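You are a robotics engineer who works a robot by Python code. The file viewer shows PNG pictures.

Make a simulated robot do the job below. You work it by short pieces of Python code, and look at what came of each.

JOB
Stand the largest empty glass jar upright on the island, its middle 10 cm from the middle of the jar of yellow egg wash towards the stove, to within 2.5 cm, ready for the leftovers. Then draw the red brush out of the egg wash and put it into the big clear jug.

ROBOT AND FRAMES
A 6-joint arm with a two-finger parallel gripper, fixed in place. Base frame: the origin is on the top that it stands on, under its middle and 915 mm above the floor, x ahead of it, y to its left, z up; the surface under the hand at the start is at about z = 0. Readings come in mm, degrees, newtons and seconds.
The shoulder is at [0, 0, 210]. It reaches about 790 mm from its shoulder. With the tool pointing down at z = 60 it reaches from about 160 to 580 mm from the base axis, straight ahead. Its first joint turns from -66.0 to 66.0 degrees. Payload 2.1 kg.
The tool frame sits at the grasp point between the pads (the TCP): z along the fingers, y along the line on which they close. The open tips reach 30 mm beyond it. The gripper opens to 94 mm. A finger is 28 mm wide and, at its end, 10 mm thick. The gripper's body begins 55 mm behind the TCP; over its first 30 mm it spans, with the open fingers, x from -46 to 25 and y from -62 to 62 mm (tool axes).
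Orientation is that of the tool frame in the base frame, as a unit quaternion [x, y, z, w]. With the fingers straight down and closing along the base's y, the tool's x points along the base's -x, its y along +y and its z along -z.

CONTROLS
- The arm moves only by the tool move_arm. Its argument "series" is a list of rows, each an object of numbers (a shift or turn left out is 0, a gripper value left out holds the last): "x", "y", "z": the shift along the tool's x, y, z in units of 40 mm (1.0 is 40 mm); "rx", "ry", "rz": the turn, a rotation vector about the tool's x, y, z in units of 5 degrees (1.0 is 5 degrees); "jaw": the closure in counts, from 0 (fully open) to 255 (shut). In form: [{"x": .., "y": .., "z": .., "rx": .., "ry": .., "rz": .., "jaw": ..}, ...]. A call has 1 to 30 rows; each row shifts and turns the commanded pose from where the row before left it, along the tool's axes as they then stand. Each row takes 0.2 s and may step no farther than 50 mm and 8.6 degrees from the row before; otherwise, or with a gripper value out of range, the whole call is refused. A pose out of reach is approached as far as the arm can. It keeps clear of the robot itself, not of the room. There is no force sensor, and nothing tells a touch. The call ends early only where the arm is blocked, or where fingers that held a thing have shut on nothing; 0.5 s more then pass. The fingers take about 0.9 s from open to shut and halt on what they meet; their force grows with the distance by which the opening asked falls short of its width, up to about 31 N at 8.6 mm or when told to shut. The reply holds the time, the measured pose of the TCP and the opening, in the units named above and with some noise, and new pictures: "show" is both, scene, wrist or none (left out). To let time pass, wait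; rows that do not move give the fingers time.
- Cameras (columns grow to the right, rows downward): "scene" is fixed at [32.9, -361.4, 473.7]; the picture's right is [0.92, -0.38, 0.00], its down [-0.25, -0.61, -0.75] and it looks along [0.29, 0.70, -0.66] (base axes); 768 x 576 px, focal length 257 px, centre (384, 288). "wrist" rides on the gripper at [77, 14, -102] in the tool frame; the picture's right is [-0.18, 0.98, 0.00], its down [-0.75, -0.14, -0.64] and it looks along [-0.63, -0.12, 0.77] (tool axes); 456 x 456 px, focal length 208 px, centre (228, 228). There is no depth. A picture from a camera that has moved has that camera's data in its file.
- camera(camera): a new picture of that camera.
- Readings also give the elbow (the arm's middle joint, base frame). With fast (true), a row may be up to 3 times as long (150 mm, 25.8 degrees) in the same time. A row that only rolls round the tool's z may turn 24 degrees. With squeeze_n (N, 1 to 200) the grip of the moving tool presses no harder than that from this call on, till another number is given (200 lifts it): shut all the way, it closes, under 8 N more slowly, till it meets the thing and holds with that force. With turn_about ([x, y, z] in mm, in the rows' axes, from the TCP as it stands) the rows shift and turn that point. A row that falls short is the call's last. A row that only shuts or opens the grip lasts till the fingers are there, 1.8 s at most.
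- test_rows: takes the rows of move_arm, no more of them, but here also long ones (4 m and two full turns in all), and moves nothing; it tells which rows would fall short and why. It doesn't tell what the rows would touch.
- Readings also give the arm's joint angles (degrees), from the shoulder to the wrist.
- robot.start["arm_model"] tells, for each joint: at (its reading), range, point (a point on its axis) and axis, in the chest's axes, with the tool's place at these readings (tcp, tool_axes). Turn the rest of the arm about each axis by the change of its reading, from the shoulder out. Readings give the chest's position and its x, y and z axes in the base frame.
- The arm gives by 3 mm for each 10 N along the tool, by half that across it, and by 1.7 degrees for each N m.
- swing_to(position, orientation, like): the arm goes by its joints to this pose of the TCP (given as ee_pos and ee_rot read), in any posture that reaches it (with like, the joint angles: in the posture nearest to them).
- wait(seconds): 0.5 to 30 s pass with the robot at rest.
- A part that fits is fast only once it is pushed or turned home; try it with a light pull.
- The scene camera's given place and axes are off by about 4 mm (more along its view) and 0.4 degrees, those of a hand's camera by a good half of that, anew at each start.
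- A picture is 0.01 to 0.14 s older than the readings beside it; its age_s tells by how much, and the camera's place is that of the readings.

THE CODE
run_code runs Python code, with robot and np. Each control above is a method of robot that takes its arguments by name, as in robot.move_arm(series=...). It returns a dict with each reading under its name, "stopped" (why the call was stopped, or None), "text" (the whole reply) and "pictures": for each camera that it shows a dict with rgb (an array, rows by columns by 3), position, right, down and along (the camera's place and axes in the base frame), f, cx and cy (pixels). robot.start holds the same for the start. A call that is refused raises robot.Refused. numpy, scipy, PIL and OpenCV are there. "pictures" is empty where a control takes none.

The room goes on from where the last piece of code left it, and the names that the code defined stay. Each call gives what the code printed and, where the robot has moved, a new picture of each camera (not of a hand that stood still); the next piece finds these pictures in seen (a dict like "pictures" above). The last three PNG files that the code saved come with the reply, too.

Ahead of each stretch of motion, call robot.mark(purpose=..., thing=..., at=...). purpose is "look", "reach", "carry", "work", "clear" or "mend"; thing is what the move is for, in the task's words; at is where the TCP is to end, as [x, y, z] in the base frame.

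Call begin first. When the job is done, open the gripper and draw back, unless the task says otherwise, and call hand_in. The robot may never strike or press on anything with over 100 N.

Request:
begin()

```text
The code runs in /workdir/runs/start0.
time: 0.0
ee_pos: [364.4, 4.1, 390.2]
ee_rot: [-0.002, 1.0, 0.001, 0.001]
width: 94.0
joint angles: [-0.6, 11.4, 0.0, 58.6, 0.1, 89.9, 0.5]
elbow: [49.8, 0.4, 456.1]
chest position: [-0.3, -0.8, 209.3]
chest axes: [[1.0, 0.0004, 0.0], [-0.0004, 1.0, 0.0], [0.0, 0.0, 1.0]]
at 0 s; pictures: scene, wrist
```

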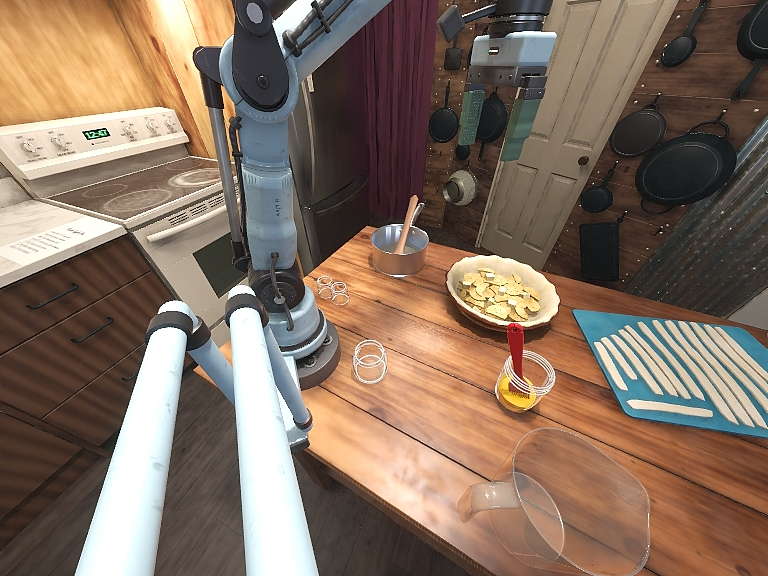

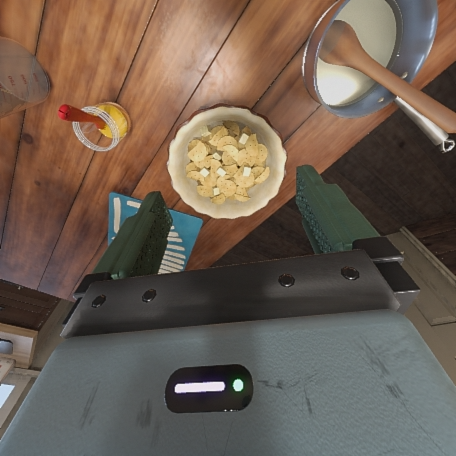

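```python
from PIL import Image
import cv2
print(robot.start.keys())
print(robot.start['arm_model'])
P0=robot.start['pictures']
for k,p in P0.items():
    print(k,{a:b for a,b in p.items() if a!='rgb'})
def crop(p,x0,y0,x1,y1,s,name):
    im=Image.fromarray(p['rgb'] if isinstance(p,dict) else p).crop((x0,y0,x1,y1)).resize(((x1-x0)*s,(y1-y0)*s),Image.BICUBIC); im.save(name)
crop(P0['scene'],290,240,450,400,6,'a.png')
crop(P0['scene'],440,300,680,576,4,'b.png')
crop(P0['wrist'],0,0,228,228,4,'c.png')
```

```text
dict_keys(['stopped', 'text', 'time', 'ee_pos', 'ee_rot', 'width', 'joint angles', 'elbow', 'chest position', 'chest axes', 'pictures', 'arm_model'])
{'at': [-0.59, 11.45, 0.0, 58.58, 0.05, 89.85, 0.53], 'range': [[-64.0, 64.0], [-52.0, 84.0], [0.0, 0.0], [28.0, 167.0], [-164.0, 164.0], [-115.0, 115.0], [-172.0, 172.0]], 'point': [[0.0, 0.0, -110.0], [0.0, 0.0, 0.0], [14.9, 0.2, 73.5], [49.6, 0.5, 245.0], [262.9, 2.7, 375.4], [362.9, 3.7, 375.4], [363.1, 3.8, 314.4]], 'axis': [[0.0, 0.0, -1.0], [0.0, 0.0, 0.0], [0.0, 0.0, 0.0], [0.0, 0.0, 0.0], [1.0, 0.0103, 0.0], [-0.0103, 0.9999, 0.0009], [0.0025, 0.0009, -1.0]], 'slides': [False, False, False, False, False, False, False], 'tcp': [363.4, 3.9, 179.4], 'tool_axes': [[-1.0, -0.0011, -0.0025], [-0.0011, 1.0, 0.0009], [0.0025, 0.0009, -1.0]]}
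scene {'position': array([  32.9, -361.4,  473.7]), 'right': array([ 0.9235, -0.3837,  0.    ]), 'down': array([-0.2525, -0.6076, -0.753 ]), 'along': array([ 0.2889,  0.6954, -0.658 ]), 'f': 257.4, 'cx': 384.0, 'cy': 288.0, 'age_s': 0.04}
wrist {'position': array([286.6,  16.8, 489.4]), 'right': array([1.830e-01, 9.831e-01, 8.000e-04]), 'down': array([ 0.7518, -0.1404,  0.6444]), 'along': array([ 0.6336, -0.1173, -0.7647]), 'f': 207.6, 'cx': 228.0, 'cy': 228.0, 'age_s': 0.04}
at 0 s; pictures: a.png, b.png, c.png
```

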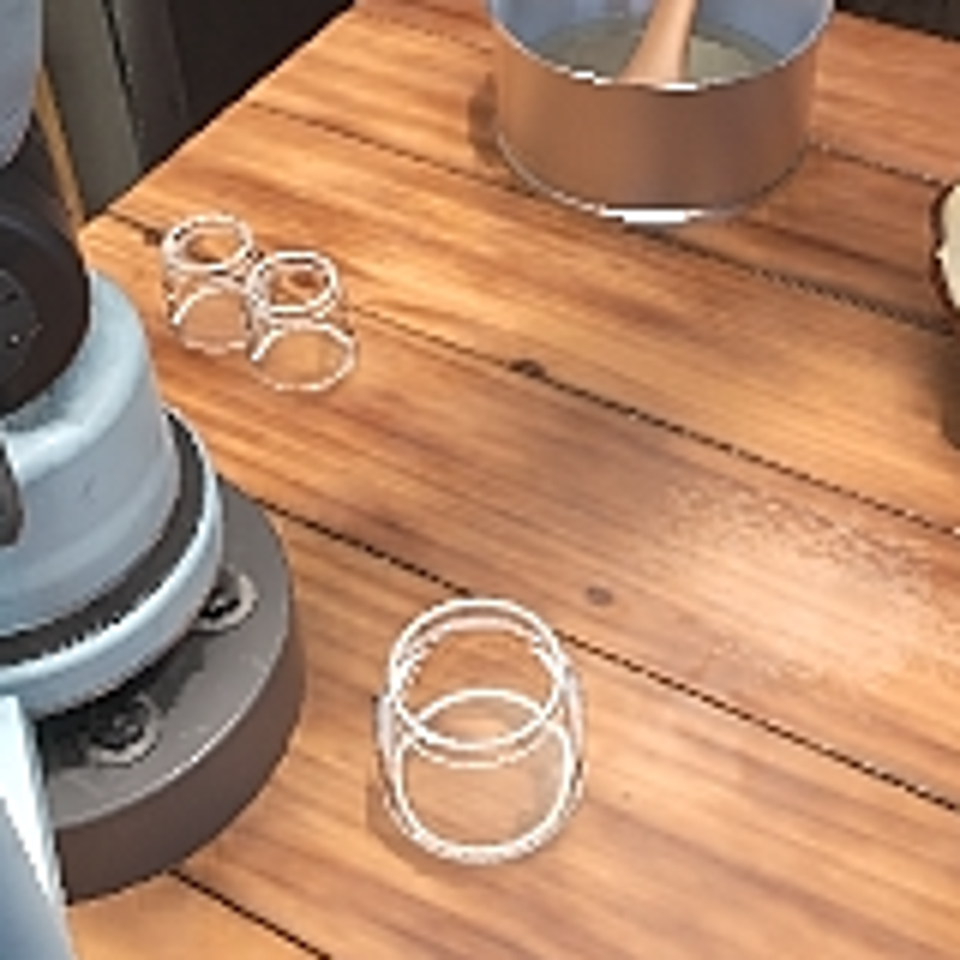

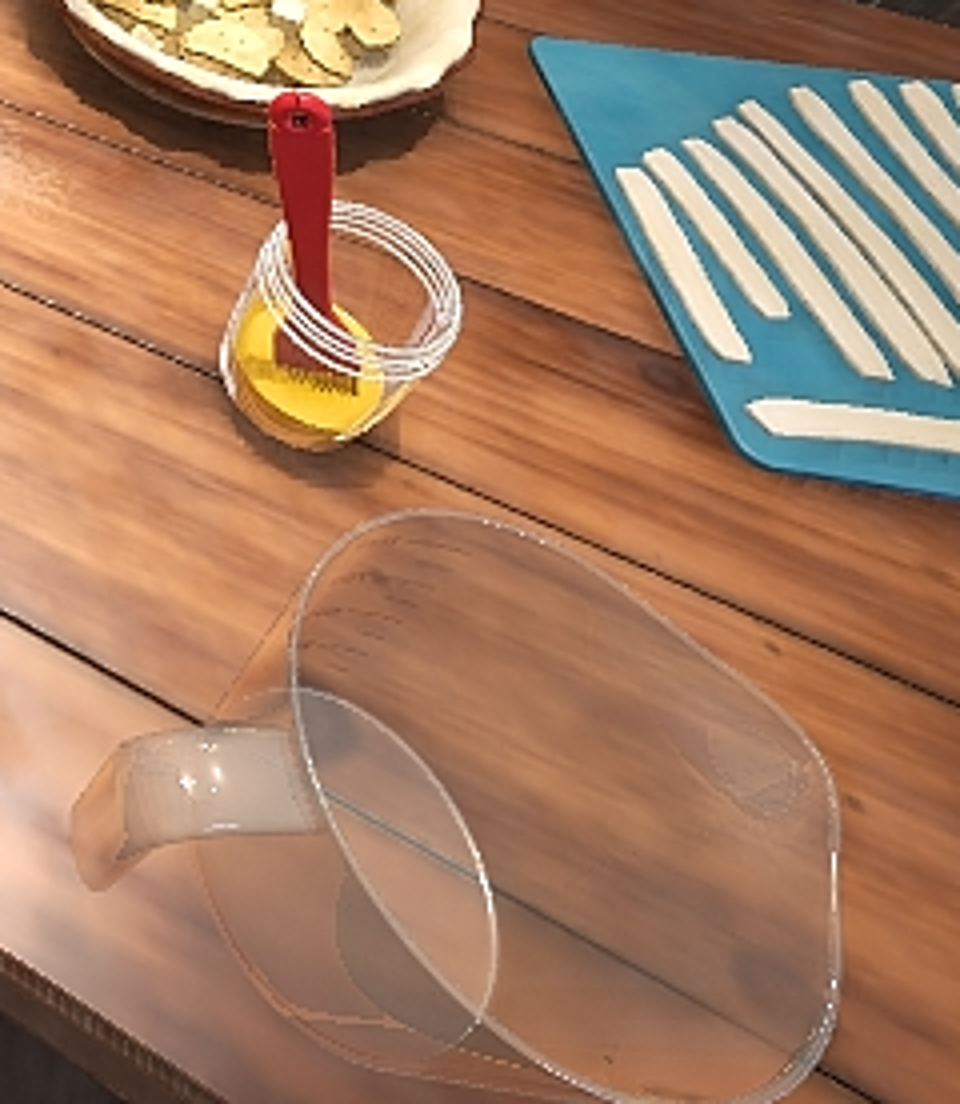

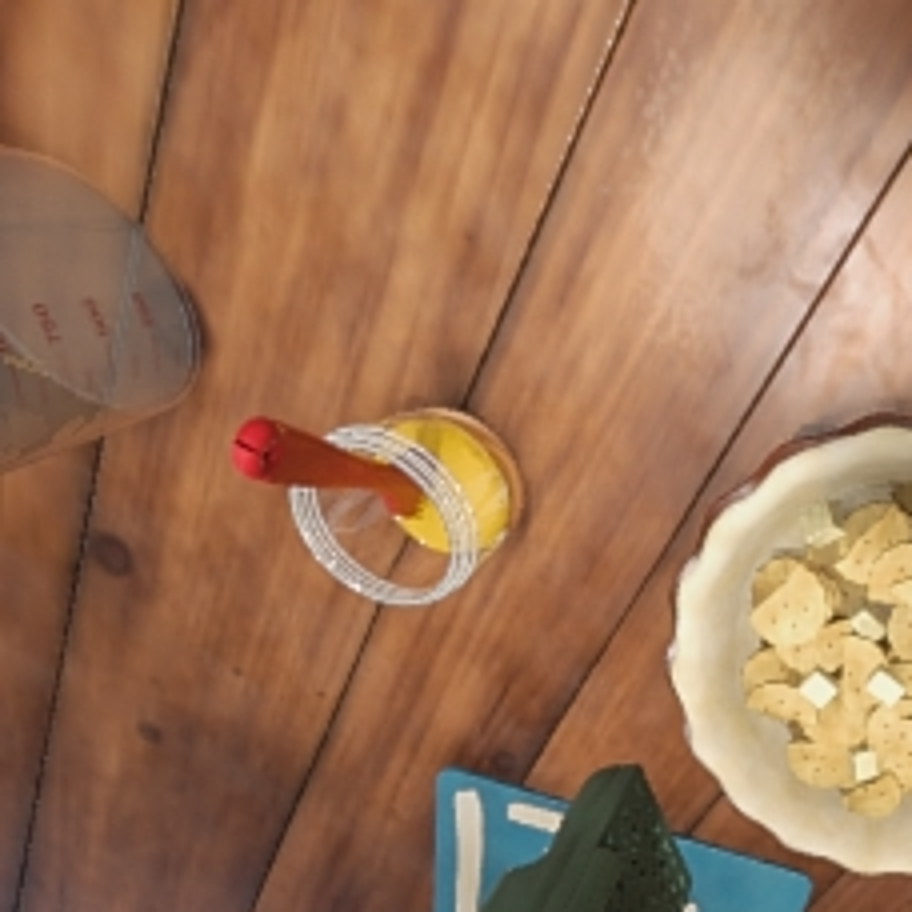

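```python
def ray(p,u,v):
    d=p['along']+p['right']*(u-p['cx'])/p['f']+p['down']*(v-p['cy'])/p['f']
    return np.array(p['position'],float),d/np.linalg.norm(d)
def onz(p,u,v,z=0):
    o,d=ray(p,u,v); return o+d*(z-o[2])/d[2]
def proj(p,X):
    X=np.asarray(X,float)-p['position']
    z=X@p['along']
    return np.stack([p['cx']+p['f']*(X@p['right'])/z,p['cy']+p['f']*(X@p['down'])/z],-1)
def tri(obs):
    A=np.zeros((3,3));b=np.zeros(3)
    for p,u,v in obs:
        o,d=ray(p,u,v);M=np.eye(3)-np.outer(d,d);A+=M;b+=M@o
    X=np.linalg.solve(A,b)
    return X,[np.round(proj(p,X)-[u,v],1) for p,u,v in obs]
np.set_printoptions(precision=1,suppress=True)
S=P0['scene'];W=P0['wrist']
print('big jar base',onz(S,290+482/6,240+775/6))
print('small',onz(S,290+303/6,240+355/6),onz(S,290+215/6,240+318/6))
print('egg base',onz(S,440+305/4,300+380/4),onz(W,450/4,485/4))
print('egg rim',tri([(S,440+360/4,300+283/4),(W,378/4,517/4)]))
print('brush top',tri([(S,440+299/4,300+100/4),(W,255/4,447/4)]))
print('mat corner',tri([(S,440+537/4,300+40/4),(W,442/4,772/4)]))
for uv in [(128,222),(222,180),(45,197),(190,157)]: print(uv,onz(S,*uv,0))
def top(p,x0,x1,y0,y1,z,s,name):
    xs=np.arange(x0,x1,1/s);ys=np.arange(y1,y0,-1/s)
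    X,Y=np.meshgrid(xs,ys);Pn=np.stack([X,Y,np.full_like(X,z)],-1)
    uv=proj(p,Pn).astype(np.float32)-0.5
    im=cv2.remap(p['rgb'],uv[...,0],uv[...,1],cv2.INTER_CUBIC)
    im[((Pn-p['position'])@p['along'])<=0]=0
    im=np.ascontiguousarray(im)
    st=100 if s<3 else 20
    for x in range(int(np.ceil(x0/st))*st,x1,st):
        for y in range(int(np.ceil(y0/st))*st,y1,st):
            cv2.circle(im,(int((x-x0)*s),int((y1-y)*s)),2,(0,255,0) if (x,y)!=(0,0) else (255,0,0),-1)
    Image.fromarray(im).save(name)
top(S,-1300,900,-600,1600,0,0.45,'a.png')
crop(S,0,80,260,340,4,'b.png')
```

```text
big jar base [117.7 -84.1  -0. ]
small [116.5 141.9   0. ] [ 85.9 181.1   0. ]
egg base [ 354.1 -241.5    0. ] [ 351.4 -247.5    0. ]
egg rim (array([ 346.5, -239.9,   87.1]), [array([-0.4,  0. ]), array([-0.1,  0.3])])
brush top (array([ 305.3, -205. ,  183.9]), [array([-0.3,  0. ]), array([-0.1,  0.3])])
mat corner (array([ 428.4, -213.6,  176.2]), [array([ 2.1, -0.6]), array([ 0.6, -1.6])])
(128, 222) [-542.6  894.7    0. ]
(222, 180) [-225.2 1289.1    0. ]
(45, 197) [-980.4 1350.1    0. ]
(190, 157) [-447.4 1869.1    0. ]
at 0 s; pictures: a.png, b.png
```

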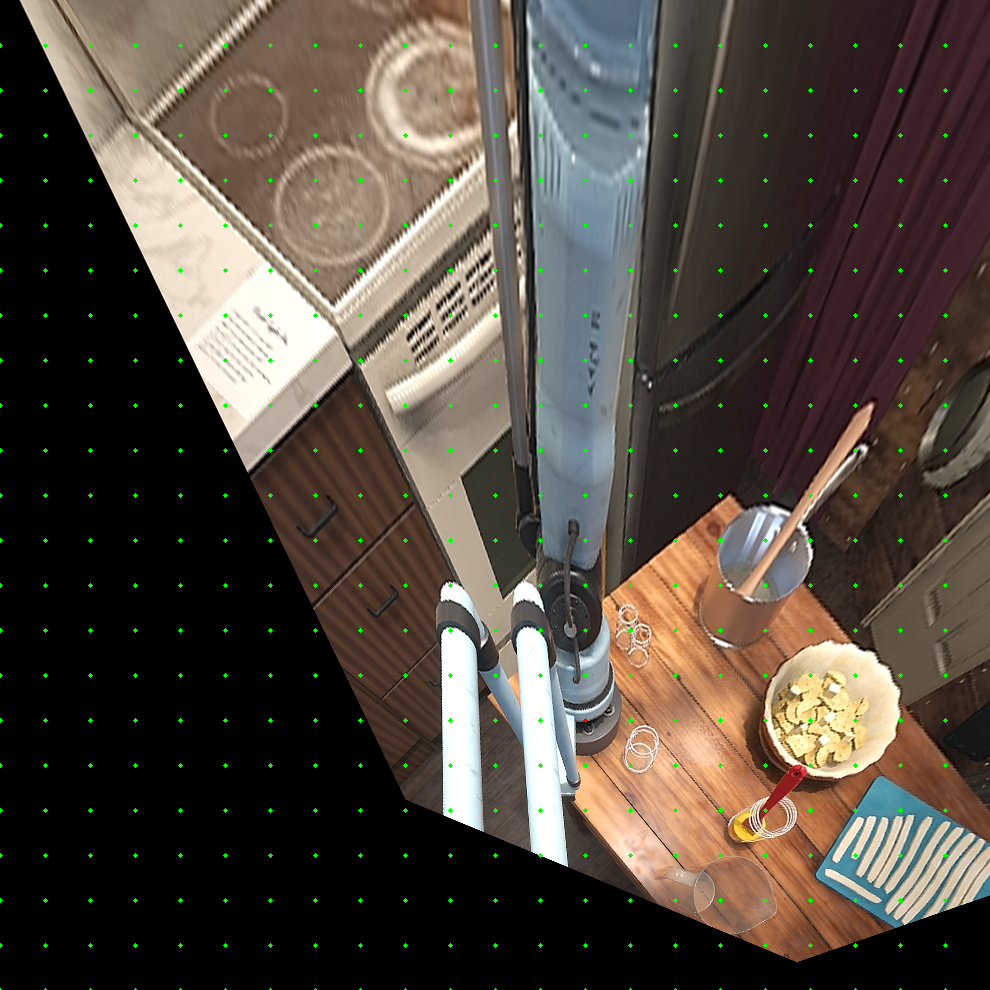

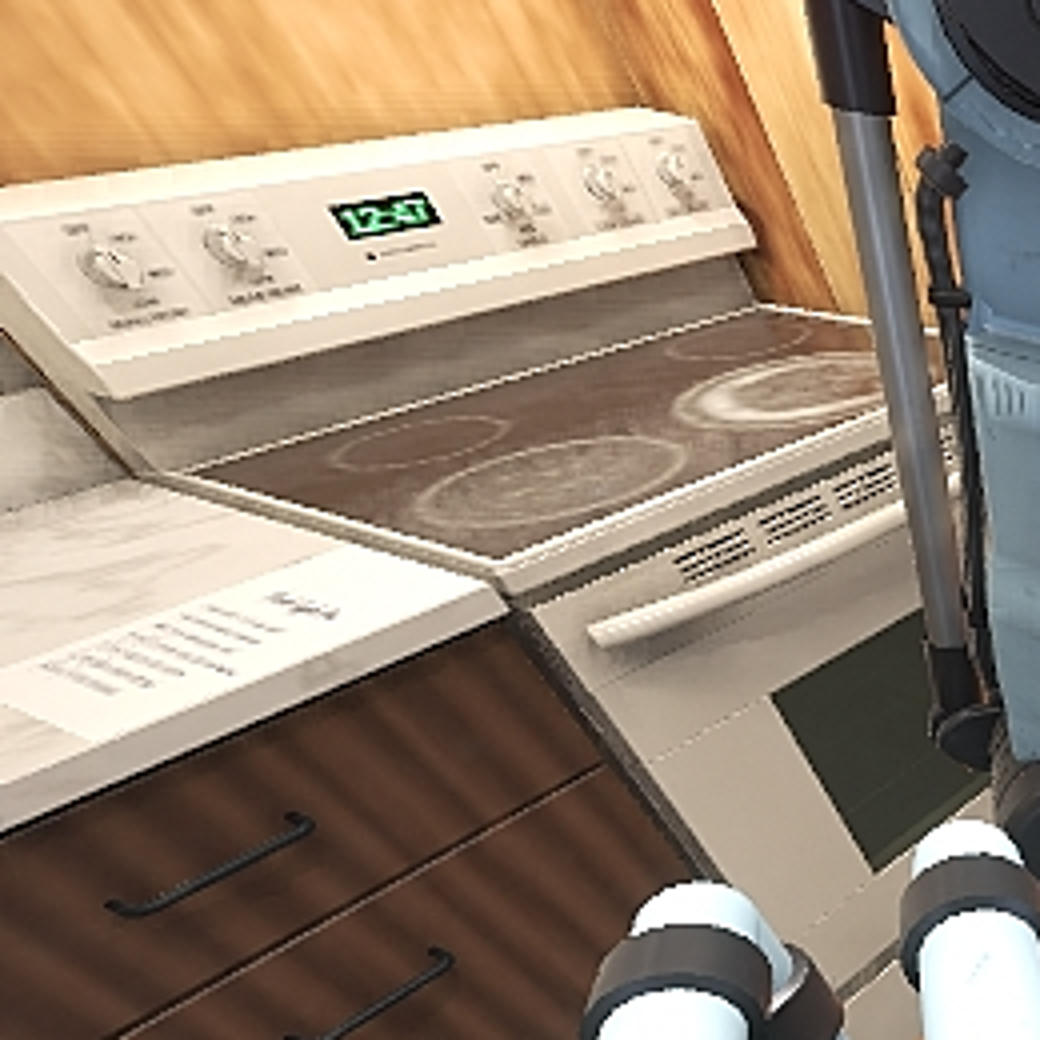

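```python
def avg(cam,n=6):
    ps=[robot.camera(camera=cam)['pictures'][cam] for _ in range(n)]
    p=dict(ps[-1]);p['rgb']=np.mean([q['rgb'] for q in ps],0).round().astype(np.uint8)
    for k in ['position','right','down','along']: p[k]=np.mean([q[k] for q in ps],0)
    return p
S=avg('scene');W=avg('wrist')
print(W['position'])
def circ(c,r,n=90):
    t=np.linspace(0,2*np.pi,n);return np.array(c)+np.stack([r*np.cos(t),r*np.sin(t),0*t],1)
def over(p,box,s,curves,name,grid=False):
    x0,y0,x1,y1=box
    im=np.array(Image.fromarray(p['rgb']).crop(box).resize(((x1-x0)*s,(y1-y0)*s),Image.BICUBIC))
    for c in curves:
        uv=(proj(p,np.atleast_2d(c))-[x0,y0])*s
        for a in uv: cv2.circle(im,(int(a[0]),int(a[1])),2 if len(uv)>1 else 4,(0,255,0),-1)
    Image.fromarray(im).save(name)
over(S,(340,330,400,395),14,[],'a.png')
over(S,(485,315,565,420),10,[],'b.png')
over(W,(50,90,140,160),11,[],'c.png')
print('mat corner',tri([(S,440+748/4,300+465/4),(W,442/4,772/4)]))
```

```text
[286.6  16.8 489.4]
mat corner (array([ 512.4, -348. ,   -3. ]), [array([ 1.1, -0.1]), array([ 0.2, -0.6])])
at 0 s; pictures: a.png, b.png, c.png
```

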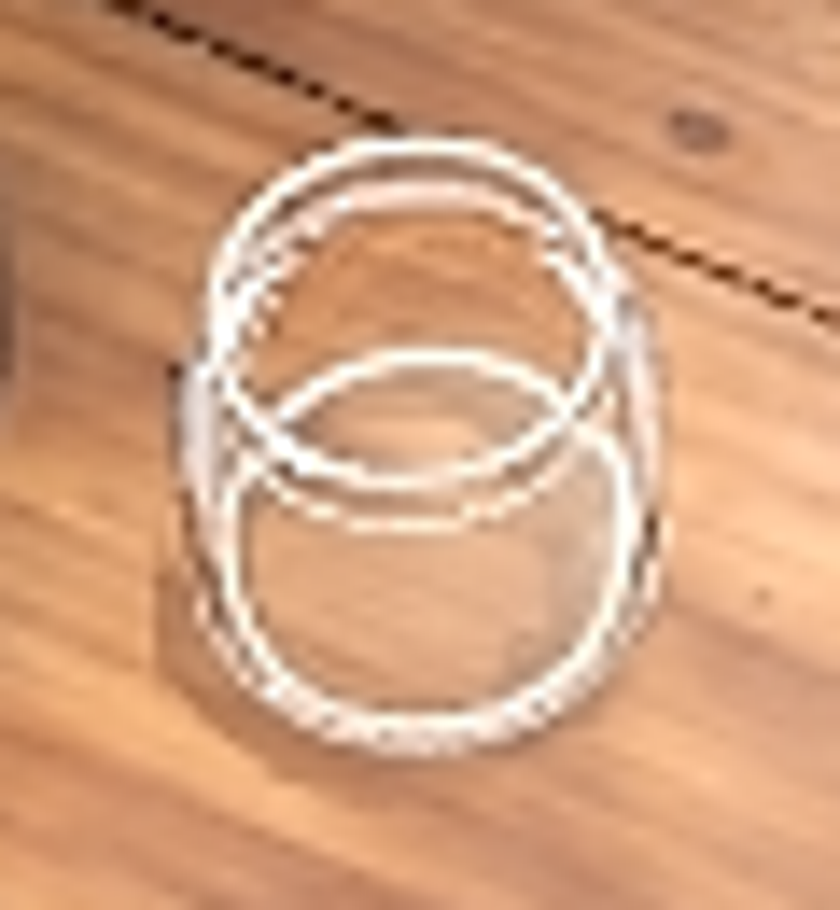

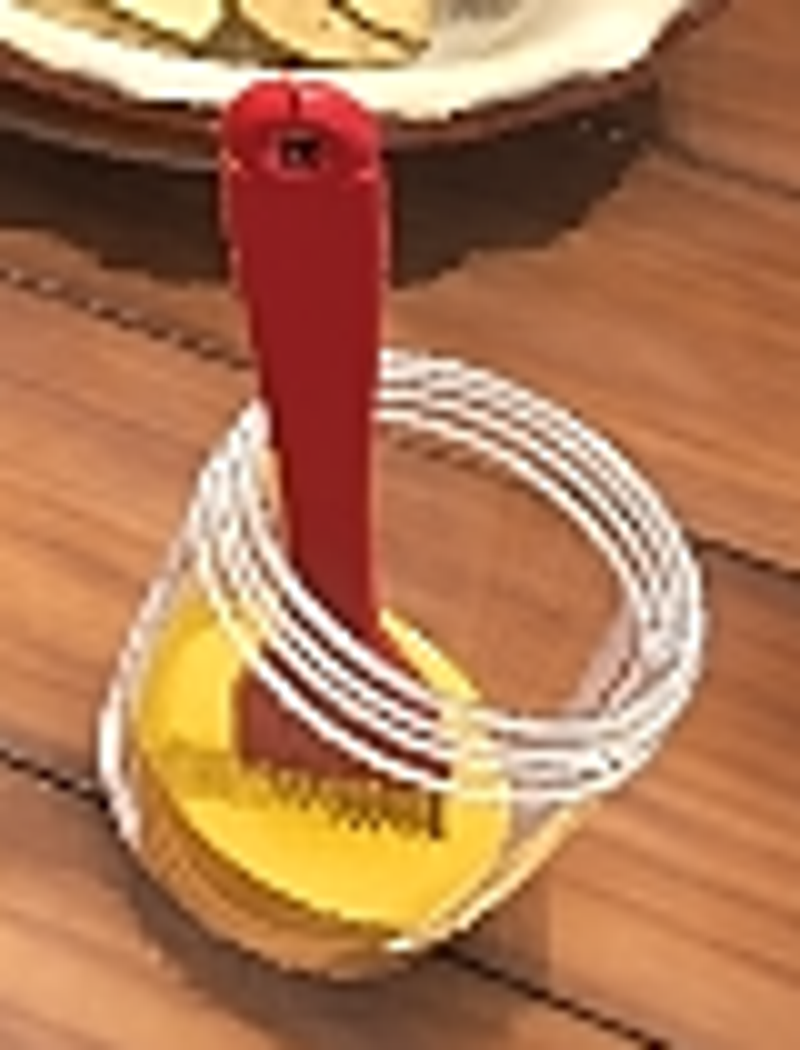

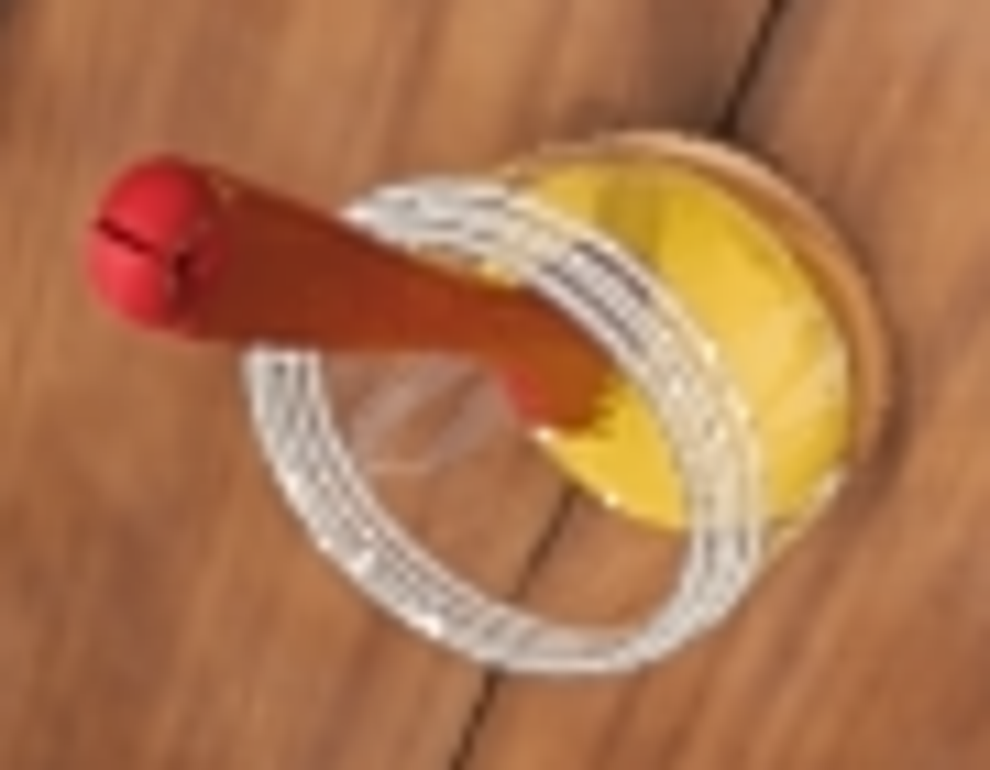

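```python
from scipy.optimize import least_squares
def fitc(p,pts,z):
    Q=np.array([onz(p,u,v,z)[:2] for u,v in pts])
    r=least_squares(lambda a:np.linalg.norm(Q-a[:2],axis=1)-a[2],[*Q.mean(0),30]);return r.x,np.abs(r.fun).max()
def Z(pts,o,s): return [(o[0]+u/s,o[1]+v/s) for u,v in pts]
rim=Z([(415,143),(215,315),(612,315),(405,485),(280,185),(555,195),(285,450),(560,420)],(340,330),14)
base=Z([(430,355),(228,540),(632,530),(425,725),(290,405),(570,410)],(340,330),14)
for z in (0,3,6): print('base',z,fitc(S,base,z))
for z in (40,45,50,55,60): print('rim',z,fitc(S,rim,z))
print('body',onz(S,340+178/14,330+420/14,25),onz(S,340+665/14,330+420/14,25))
jr=Z([(420,511),(330,555),(293,660),(320,800),(390,930),(480,1020),(600,1090),(540,540),(640,605)],(440,300),4)
jb=Z([(300,688),(400,745),(470,850),(495,950),(470,1035),(380,1072),(260,1000),(200,860)],(440,300),4)
for z in (0,5): print('jug base',z,fitc(S,jb,z))
for z in (100,120,140,150,160,180): print('jug rim',z,fitc(S,jr,z))
over(S,(440,400,680,576),5,[],'a.png')
over(W,(0,20,70,130),8,[],'b.png')
over(S,(305,265,360,315),16,[],'c.png')
```

```text
base 0 (array([119. , -81.8,  30.1]), np.float64(0.8020728447795662))
base 3 (array([118.4, -83.5,  29.9]), np.float64(0.7969932208258435))
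base 6 (array([117.9, -85.3,  29.7]), np.float64(0.7919135943232938))
rim 40 (array([122. , -70.6,  28.5]), np.float64(0.7030683475932697))
rim 45 (array([121. , -74. ,  28.2]), np.float64(0.6949628784061836))
rim 50 (array([120. , -77.3,  27.9]), np.float64(0.6868574100989875))
rim 55 (array([119. , -80.7,  27.5]), np.float64(0.6787519418239434))
rim 60 (array([117.9, -84. ,  27.2]), np.float64(0.67064647225709))
body [ 87.7 -65.9  25. ] [152.1 -92.7  25. ]
jug base 0 (array([ 236.2, -379.1,   49.4]), np.float64(2.414105014962132))
jug base 5 (array([ 234. , -378.9,   48.9]), np.float64(2.3886236445184608))
jug rim 100 (array([ 264.6, -381.8,   67.9]), np.float64(1.2796523311727555))
jug rim 120 (array([ 252.2, -380.7,   64.3]), np.float64(1.2111667901170335))
jug rim 140 (array([ 239.8, -379.6,   60.6]), np.float64(1.142681249499212))
jug rim 150 (array([ 233.6, -379. ,   58.8]), np.float64(1.108438479437872))
jug rim 160 (array([ 227.4, -378.5,   57. ]), np.float64(1.0741957090057994))
jug rim 180 (array([ 215. , -377.4,   53.4]), np.float64(1.0057101677839952))
at 0 s; pictures: a.png, b.png, c.png
```

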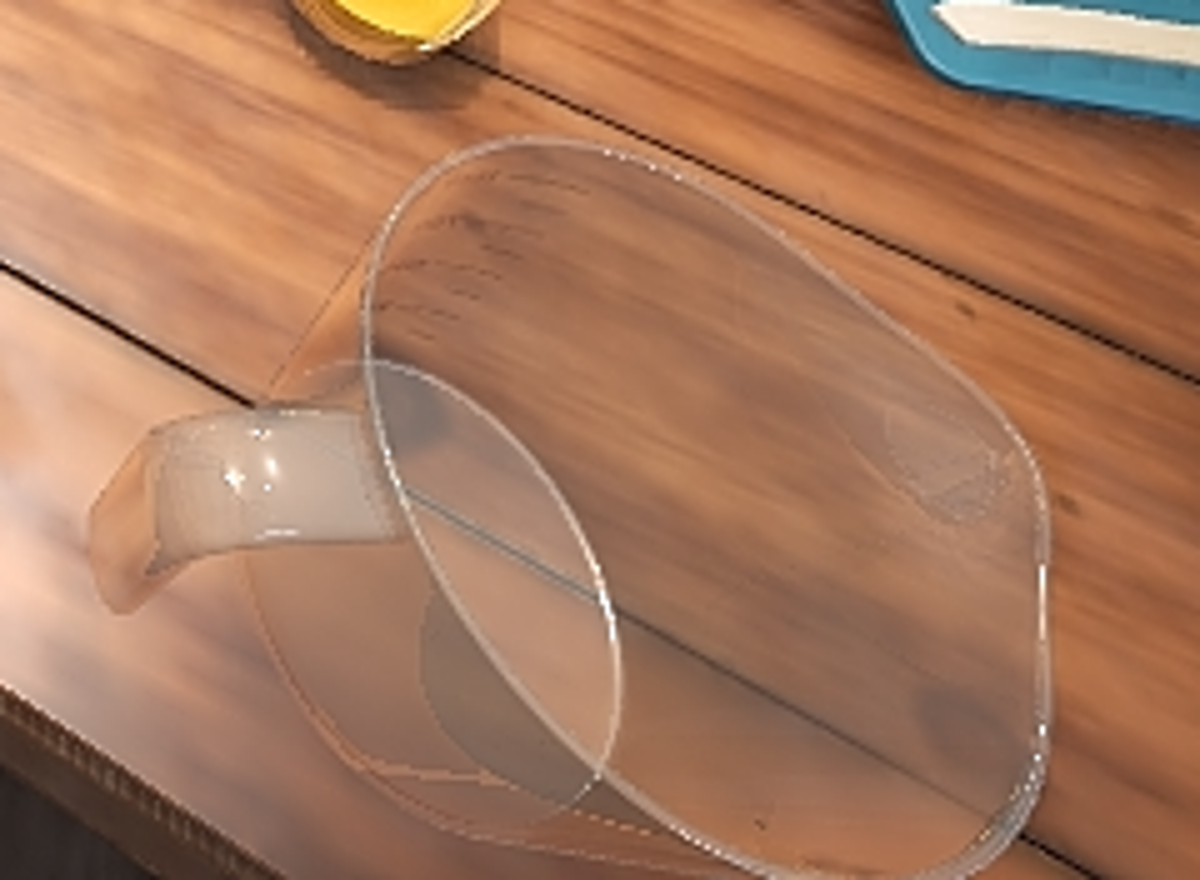

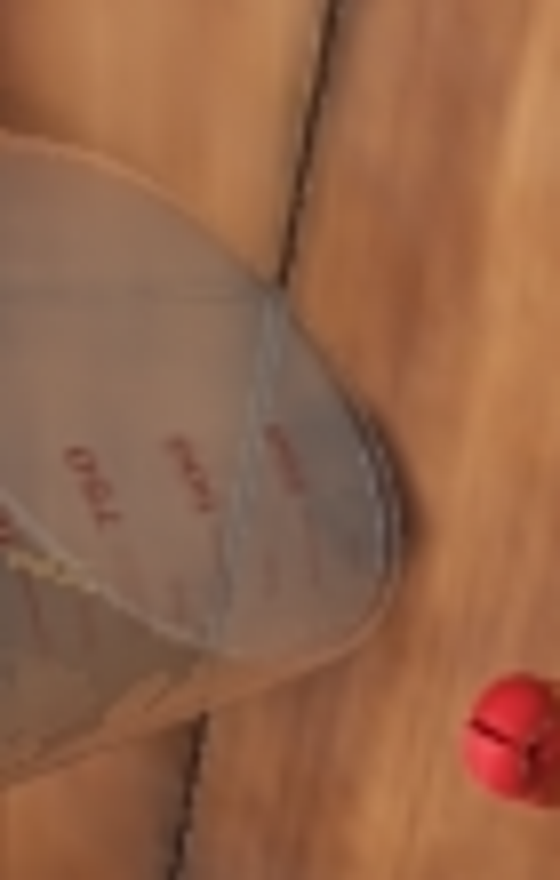

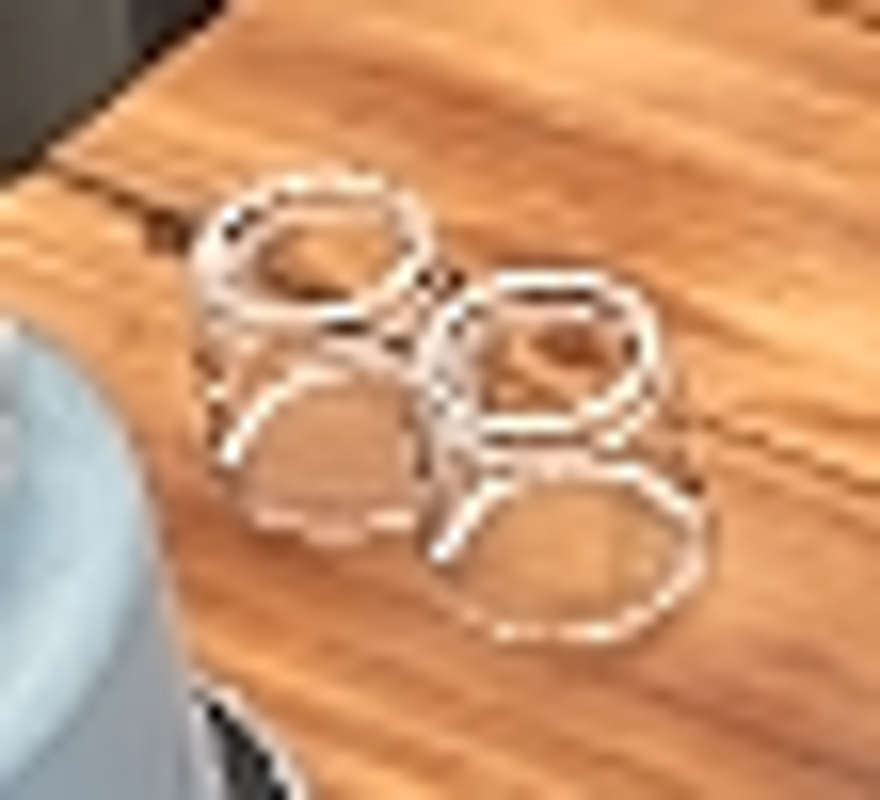

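```python
from scipy.spatial.transform import Rotation as Rot, Slerp
st=robot.start
R0=Rot.from_quat(st['ee_rot']).as_matrix();p0=np.array(st['ee_pos'])
def T(p,R,pts): return np.array(p)+np.array(pts,float)@R.T
pts=[[0,0,0],[77,14,-102],[25,62,-55],[25,-62,-55],[-46,-62,-55],[25,-62,-85],[-46,-62,-85],[25,62,-85]]
over(S,(420,0,580,170),6,[q for q in T(p0,R0,pts)],'a.png')
def lean(phi,th,camtop=True):
    f,t=np.radians([phi,th]);e=np.array([np.cos(f),np.sin(f),0]);ez=np.array([0,0,1.])
    z=-(np.sin(t)*e+np.cos(t)*ez);x=-np.cos(t)*e+np.sin(t)*ez
    if not camtop:x=-x
    return np.stack([x,np.cross(z,x),z],1)
def row(pa,Ra,pb,Rb,jaw=None):
    d=Ra.T@(np.array(pb)-pa)/40;r=np.degrees(Rot.from_matrix(Ra.T@Rb).as_rotvec())/5
    o=dict(zip(['x','y','z','rx','ry','rz'],map(float,[*d,*r])))
    if jaw is not None:o['jaw']=float(jaw)
    return o
J=np.array([118.5,-83,42])
for phi,th in [(-35,22),(-10,24),(0,25),(10,25),(10,28),(20,28),(30,25),(45,25)]:
    R=lean(phi,th);pre=J-R[:,2]*90
    print(phi,th,robot.test_rows(series=[row(p0,R0,pre,R),row(pre,R,J,R)])['text'])
print('plate',[onz(S,290+u/6,240+v/6,0) for u,v in [(305,700),(260,790),(170,865)]])
```

```text
-35 22 every row is in reach
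-10 24 every row is in reach
0 25 every row is in reach
10 25 every row is in reach
10 28 every row is in reach
20 28 every row is in reach
30 25 every row is in reach
45 25 would fall short: row 2 (row 2: the arm would meet the robot's body; short by 7.0 mm and 0.0 degrees; no clear posture reaches the last pose from here)
plate [array([ 69.7, -31.8,   0. ]), array([ 46. , -60.5,   0. ]), array([ 12.2, -75.8,   0. ])]
at 0 s; pictures: scene, wrist, a.png
```

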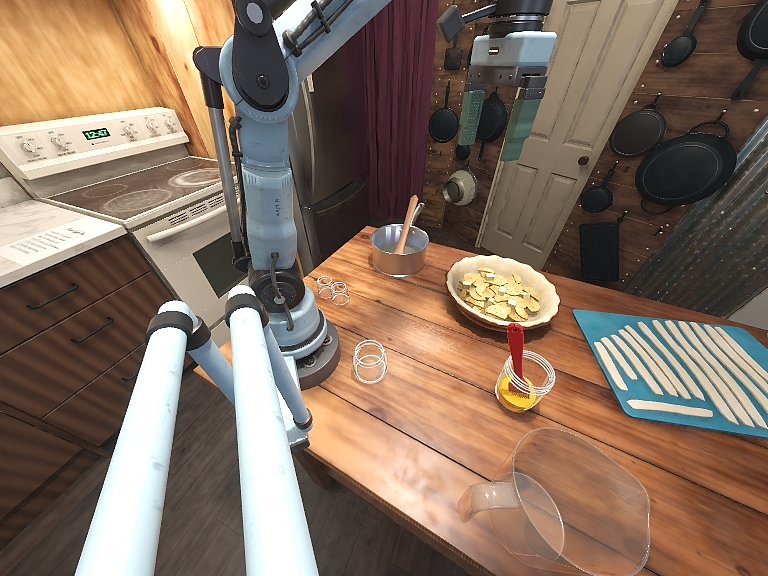

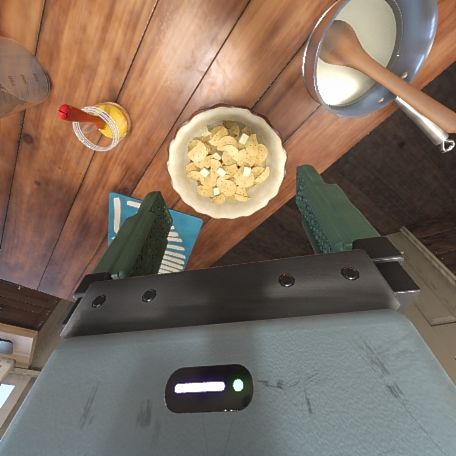

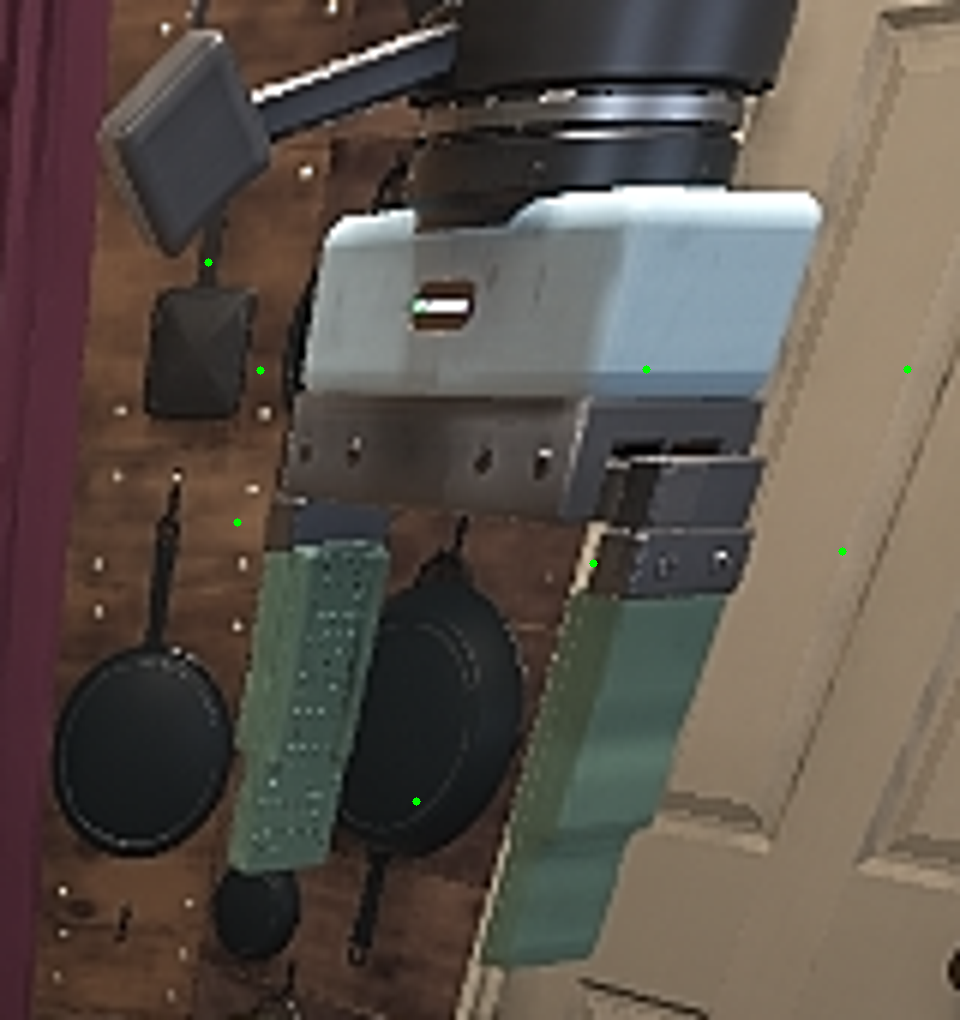

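```python
def onplane(p,u,v,q,n):
    o,d=ray(p,u,v);return o+d*((np.array(q)-o)@n)/(d@n)
for u,v in Z([(205,32),(103,130),(170,255),(270,160),(455,45)],(420,0),6):
    print('cam',R0.T@(onplane(S,u,v,p0,R0[:,1])-p0))
# egg jar
liqS=Z([(140,700),(200,810),(300,890),(420,935),(500,860),(470,700),(390,612),(190,600)],(485,315),10)
liqW=Z([(650,160),(770,230),(845,370),(830,470),(690,525),(600,490),(545,440),(530,185)],(50,90),11)
for z in (10,15,20,25):print(z,fitc(S,liqS,z),fitc(W,liqW,z))
rS=Z([(400,357),(560,420),(670,520),(703,630),(660,715),(560,735),(420,690),(310,600),(255,480)],(485,315),10)
rW=Z([(250,370),(290,490),(400,610),(560,660),(670,600),(690,500),(640,380),(520,270),(400,232)],(50,90),11)
for z in (85,90,95,100):print(z,fitc(S,rS,z),fitc(W,rW,z))
print('neck',tri([(S,485+333/10,315+590/10),(W,50+470/11,90+315/11)]))
print('head corner',tri([(S,485+447/10,315+783/10),(W,50+585/11,90+428/11)]))
print('bristle',onz(S,485+440/10,315+835/10,20),onz(S,485+250/10,315+795/10,20))
print('top',tri([(S,485+297/10,315+95/10),(W,50+135/11,90+243/11)]))
```

```text
cam [  94.    -0.  -132.7]
cam [ 114.1   -0.  -119.2]
cam [  95.9   -0.  -102.3]
cam [  75.2   -0.  -116.3]
cam [  35.3    0.  -133.4]
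10 (array([ 358.5, -236.3,   33.2]), np.float64(3.0846811639195337)) (array([ 350.8, -246.6,   33. ]), np.float64(1.1054116582400226))
15 (array([ 355. , -237.6,   32.9]), np.float64(3.0514195596570133)) (array([ 350.1, -243.9,   32.7]), np.float64(1.0938825421675098))
20 (array([ 351.5, -239. ,   32.5]), np.float64(3.0181579542061456)) (array([ 349.5, -241.1,   32.4]), np.float64(1.082353426042875))
25 (array([ 348. , -240.3,   32.2]), np.float64(2.984896350375948)) (array([ 348.8, -238.4,   32. ]), np.float64(1.0708243098538084))
85 (array([ 355.7, -238. ,   34.9]), np.float64(1.2156138787457351)) (array([ 349.6, -245.5,   33.7]), np.float64(0.41398467787060866))
90 (array([ 351.5, -239.6,   34.4]), np.float64(1.1999769642086306)) (array([ 348.8, -242.3,   33.3]), np.float64(0.40886617260490254))
95 (array([ 347.4, -241.2,   34. ]), np.float64(1.1843400489555975)) (array([ 348. , -239. ,   32.9]), np.float64(0.40374766797664563))
100 (array([ 343.2, -242.8,   33.5]), np.float64(1.168703132450915)) (array([ 347.2, -235.8,   32.4]), np.float64(0.3986291630379881))
neck (array([ 329.8, -235.5,   81.1]), [array([ 0.4, -0. ]), array([ 0.1, -0.4])])
head corner (array([ 356.7, -256.5,   32.2]), [array([ 0.1, -0. ]), array([ 0. , -0.1])])
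bristle [ 356.9 -260.4   20. ] [ 330.7 -241.5   20. ]
top (array([ 304.8, -205.4,  185.8]), [array([ 0.1, -0. ]), array([ 0. , -0.1])])
at 0 s; pictures: none, as the robot has not moved
```

```python
E=np.array([349,-240.,0]);BT=np.array([304.8,-205.4,186]);BB=np.array([347.5,-255,5])
boxes={'body':([-25,-62,-118],[25,62,-55]),'body2':([-46,-62,-118],[0,62,-55]),'fing':([-15,-62,-60],[15,62,5]),'tip':([-14,-57,5],[14,57,30]),'cam':([65,-12,-136],[114,40,-98]),'arm':([0,-12,-138],[80,25,-112]),'wr':([-42,-42,-230],[42,42,-118])}
def clear(p,R):
    pts=BB+np.linspace(.3,1,40)[:,None]*(BT-BB);L=(pts-p)@R
    return {k:round(float(np.linalg.norm(L-np.clip(L,a,b),axis=1).min()-12)) for k,(a,b) in boxes.items()}
G=E+103*np.array([np.cos(np.radians(121)),np.sin(np.radians(121)),0]);G[2]=42;print(G)
for th in (25,28):
  for phi in (20,30,40,50,60,75,90):
    print(th,phi,clear(G,lean(phi,th)))
for phi,th,z in [(10,28,38),(15,28,38),(15,30,40),(20,30,42),(10,30,42)]:
    R=lean(phi,th);Jx=np.array([118.5,-83,z]);pre=Jx-R[:,2]*90
    print(phi,th,robot.test_rows(series=[row(p0,R0,pre,R),row(pre,R,Jx,R)])['text'])
```

```text
[ 296.  -151.7   42. ]
25 20 {'body': 5, 'body2': 19, 'fing': 10, 'tip': 34, 'cam': 29, 'arm': 29, 'wr': 14}
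25 30 {'body': 11, 'body2': 30, 'fing': 17, 'tip': 30, 'cam': 27, 'arm': 27, 'wr': 21}
25 40 {'body': 19, 'body2': 42, 'fing': 22, 'tip': 29, 'cam': 23, 'arm': 23, 'wr': 29}
25 50 {'body': 30, 'body2': 53, 'fing': 28, 'tip': 32, 'cam': 17, 'arm': 20, 'wr': 37}
25 60 {'body': 40, 'body2': 64, 'fing': 35, 'tip': 38, 'cam': 11, 'arm': 17, 'wr': 44}
25 75 {'body': 54, 'body2': 78, 'fing': 50, 'tip': 50, 'cam': -2, 'arm': 16, 'wr': 52}
25 90 {'body': 62, 'body2': 87, 'fing': 62, 'tip': 61, 'cam': -12, 'arm': 18, 'wr': 56}
28 20 {'body': 6, 'body2': 21, 'fing': 12, 'tip': 34, 'cam': 29, 'arm': 29, 'wr': 20}
28 30 {'body': 13, 'body2': 33, 'fing': 18, 'tip': 30, 'cam': 27, 'arm': 27, 'wr': 27}
28 40 {'body': 22, 'body2': 44, 'fing': 23, 'tip': 29, 'cam': 23, 'arm': 25, 'wr': 35}
28 50 {'body': 33, 'body2': 56, 'fing': 27, 'tip': 31, 'cam': 17, 'arm': 23, 'wr': 43}
28 60 {'body': 43, 'body2': 67, 'fing': 35, 'tip': 37, 'cam': 11, 'arm': 22, 'wr': 50}
28 75 {'body': 57, 'body2': 81, 'fing': 50, 'tip': 49, 'cam': -2, 'arm': 22, 'wr': 59}
28 90 {'body': 66, 'body2': 90, 'fing': 62, 'tip': 60, 'cam': -12, 'arm': 24, 'wr': 63}
10 28 every row is in reach
15 28 every row is in reach
15 30 every row is in reach
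20 30 every row is in reach
10 30 would fall short: row 1, 2 (row 1: joint 5 at its end (1 is at the shoulder); short by 12.0 mm and 3.0 degrees; no clear posture reaches the last pose from here; it does with the tool turned by [11.0, -9.0, -5.0] degrees about the base axes)
at 0 s; pictures: scene, wrist
```

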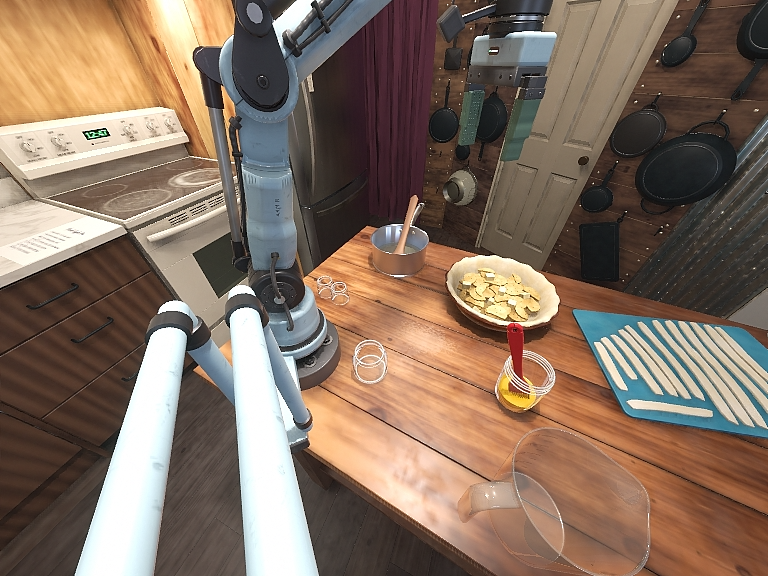

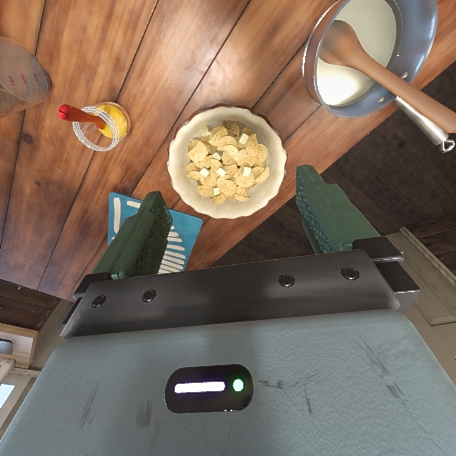

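```python
last=robot.start
def cur():
    return np.array(last['ee_pos'],float),Rot.from_quat(last['ee_rot']).as_matrix()
def plan(wps,step=35,ang=6,jaw=None,blend=0):
    p,R=cur();ps=[p]+[np.array(w[0],float) for w in wps];Rs=[R]+[w[1] for w in wps]
    c=[0]
    for i in range(1,len(ps)):
        c.append(c[-1]+max(np.linalg.norm(ps[i]-ps[i-1])/step,np.degrees(Rot.from_matrix(Rs[i-1].T@Rs[i]).magnitude())/ang,1e-3))
    c=np.array(c);L=c[-1];n=min(30,int(np.ceil(L))+2)
    w=np.ones(n);w[0]=w[-1]=0.4
    if n>4:w[1]=w[-2]=0.8
    s=np.minimum(np.cumsum(w)/w.sum()*L,L);sl=Slerp(c,Rot.from_matrix(np.array(Rs)));ps=np.array(ps)
    poses=[]
    for t in s:
        b=min(blend,t,L-t);ts=np.clip(t+np.linspace(-b,b,9),0,L)
        poses.append((np.array([np.interp(ts,c,ps[:,k]).mean() for k in range(3)]),sl(ts).mean().as_matrix()))
    rows=[];a=(p,R)
    for q in poses: rows.append(row(*a,*q,jaw));a=q
    return rows,poses
def run(rows,**k):
    global last
    last=robot.move_arm(series=rows,**k);print(last['text']);return last
TH=26
def ephi(f):return np.array([np.cos(np.radians(f)),np.sin(np.radians(f)),0])
Rg=lean(10,TH);Jg=np.array([118.5,-83,42])+6*ephi(10);pre=Jg-Rg[:,2]*80
rows,_=plan([(pre,Rg)],step=40)
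print(robot.test_rows(series=rows)['text'])
robot.mark(purpose='reach',thing='largest empty glass jar',at=Jg.tolist())
run(rows);
```

```text
every row is in reach
time: 2.7
ee_pos: [158.2, -75.0, 114.2]
ee_rot: [-0.084, 0.971, -0.021, -0.223]
width: 94.0
joint angles: [13.9, -8.8, 0.0, 131.7, -11.3, 113.3, -26.1]
elbow: [-38.6, 10.7, 460.7]
joints allow a turn about the tool's z of: [190.0, -140.0]
chest position: [-0.3, -0.8, 209.3]
chest axes: [[1.0, 0.0, 0.0], [0.0, 1.0, 0.0], [0.0, 0.0, 1.0]]
at 3 s; pictures: scene, wrist
```

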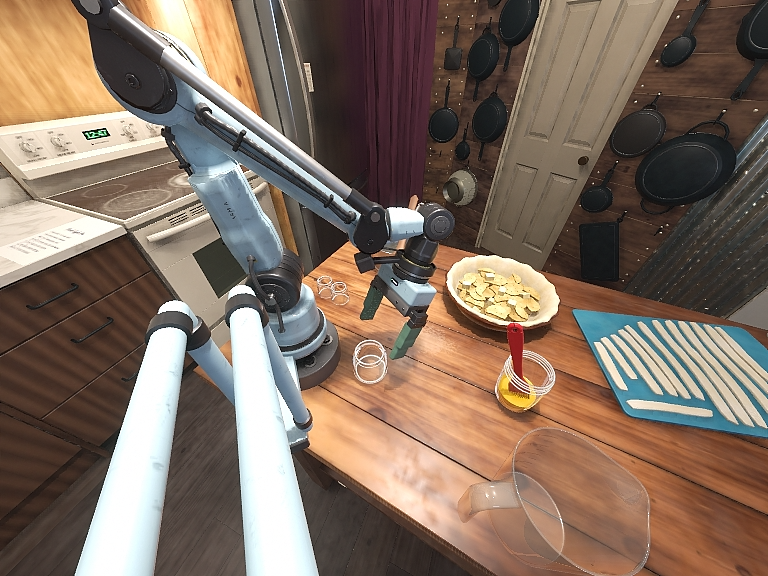

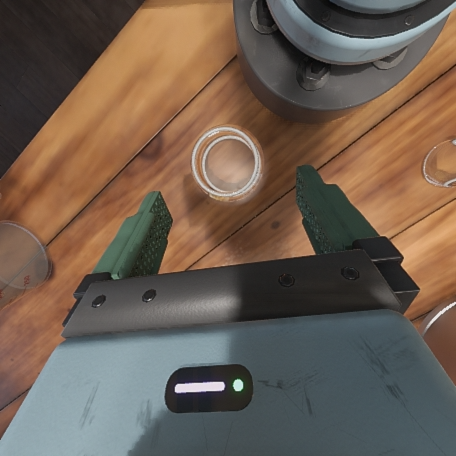

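```python
W1=avg('wrist')
over(W1,(178,112,278,212),9,[circ([118.5,-83,58],27.4,40),circ([118.5,-83,3],30,40)],'a.png')
over(W1,(380,110,456,220),7,[circ([116,140,3],22,30)],'b.png')
over(W1,(0,200,90,320),7,[circ([235,-379,3],49,40),circ([235,-379,148],59,40)],'c.png')
```

```text
at 3 s; pictures: a.png, b.png, c.png
```

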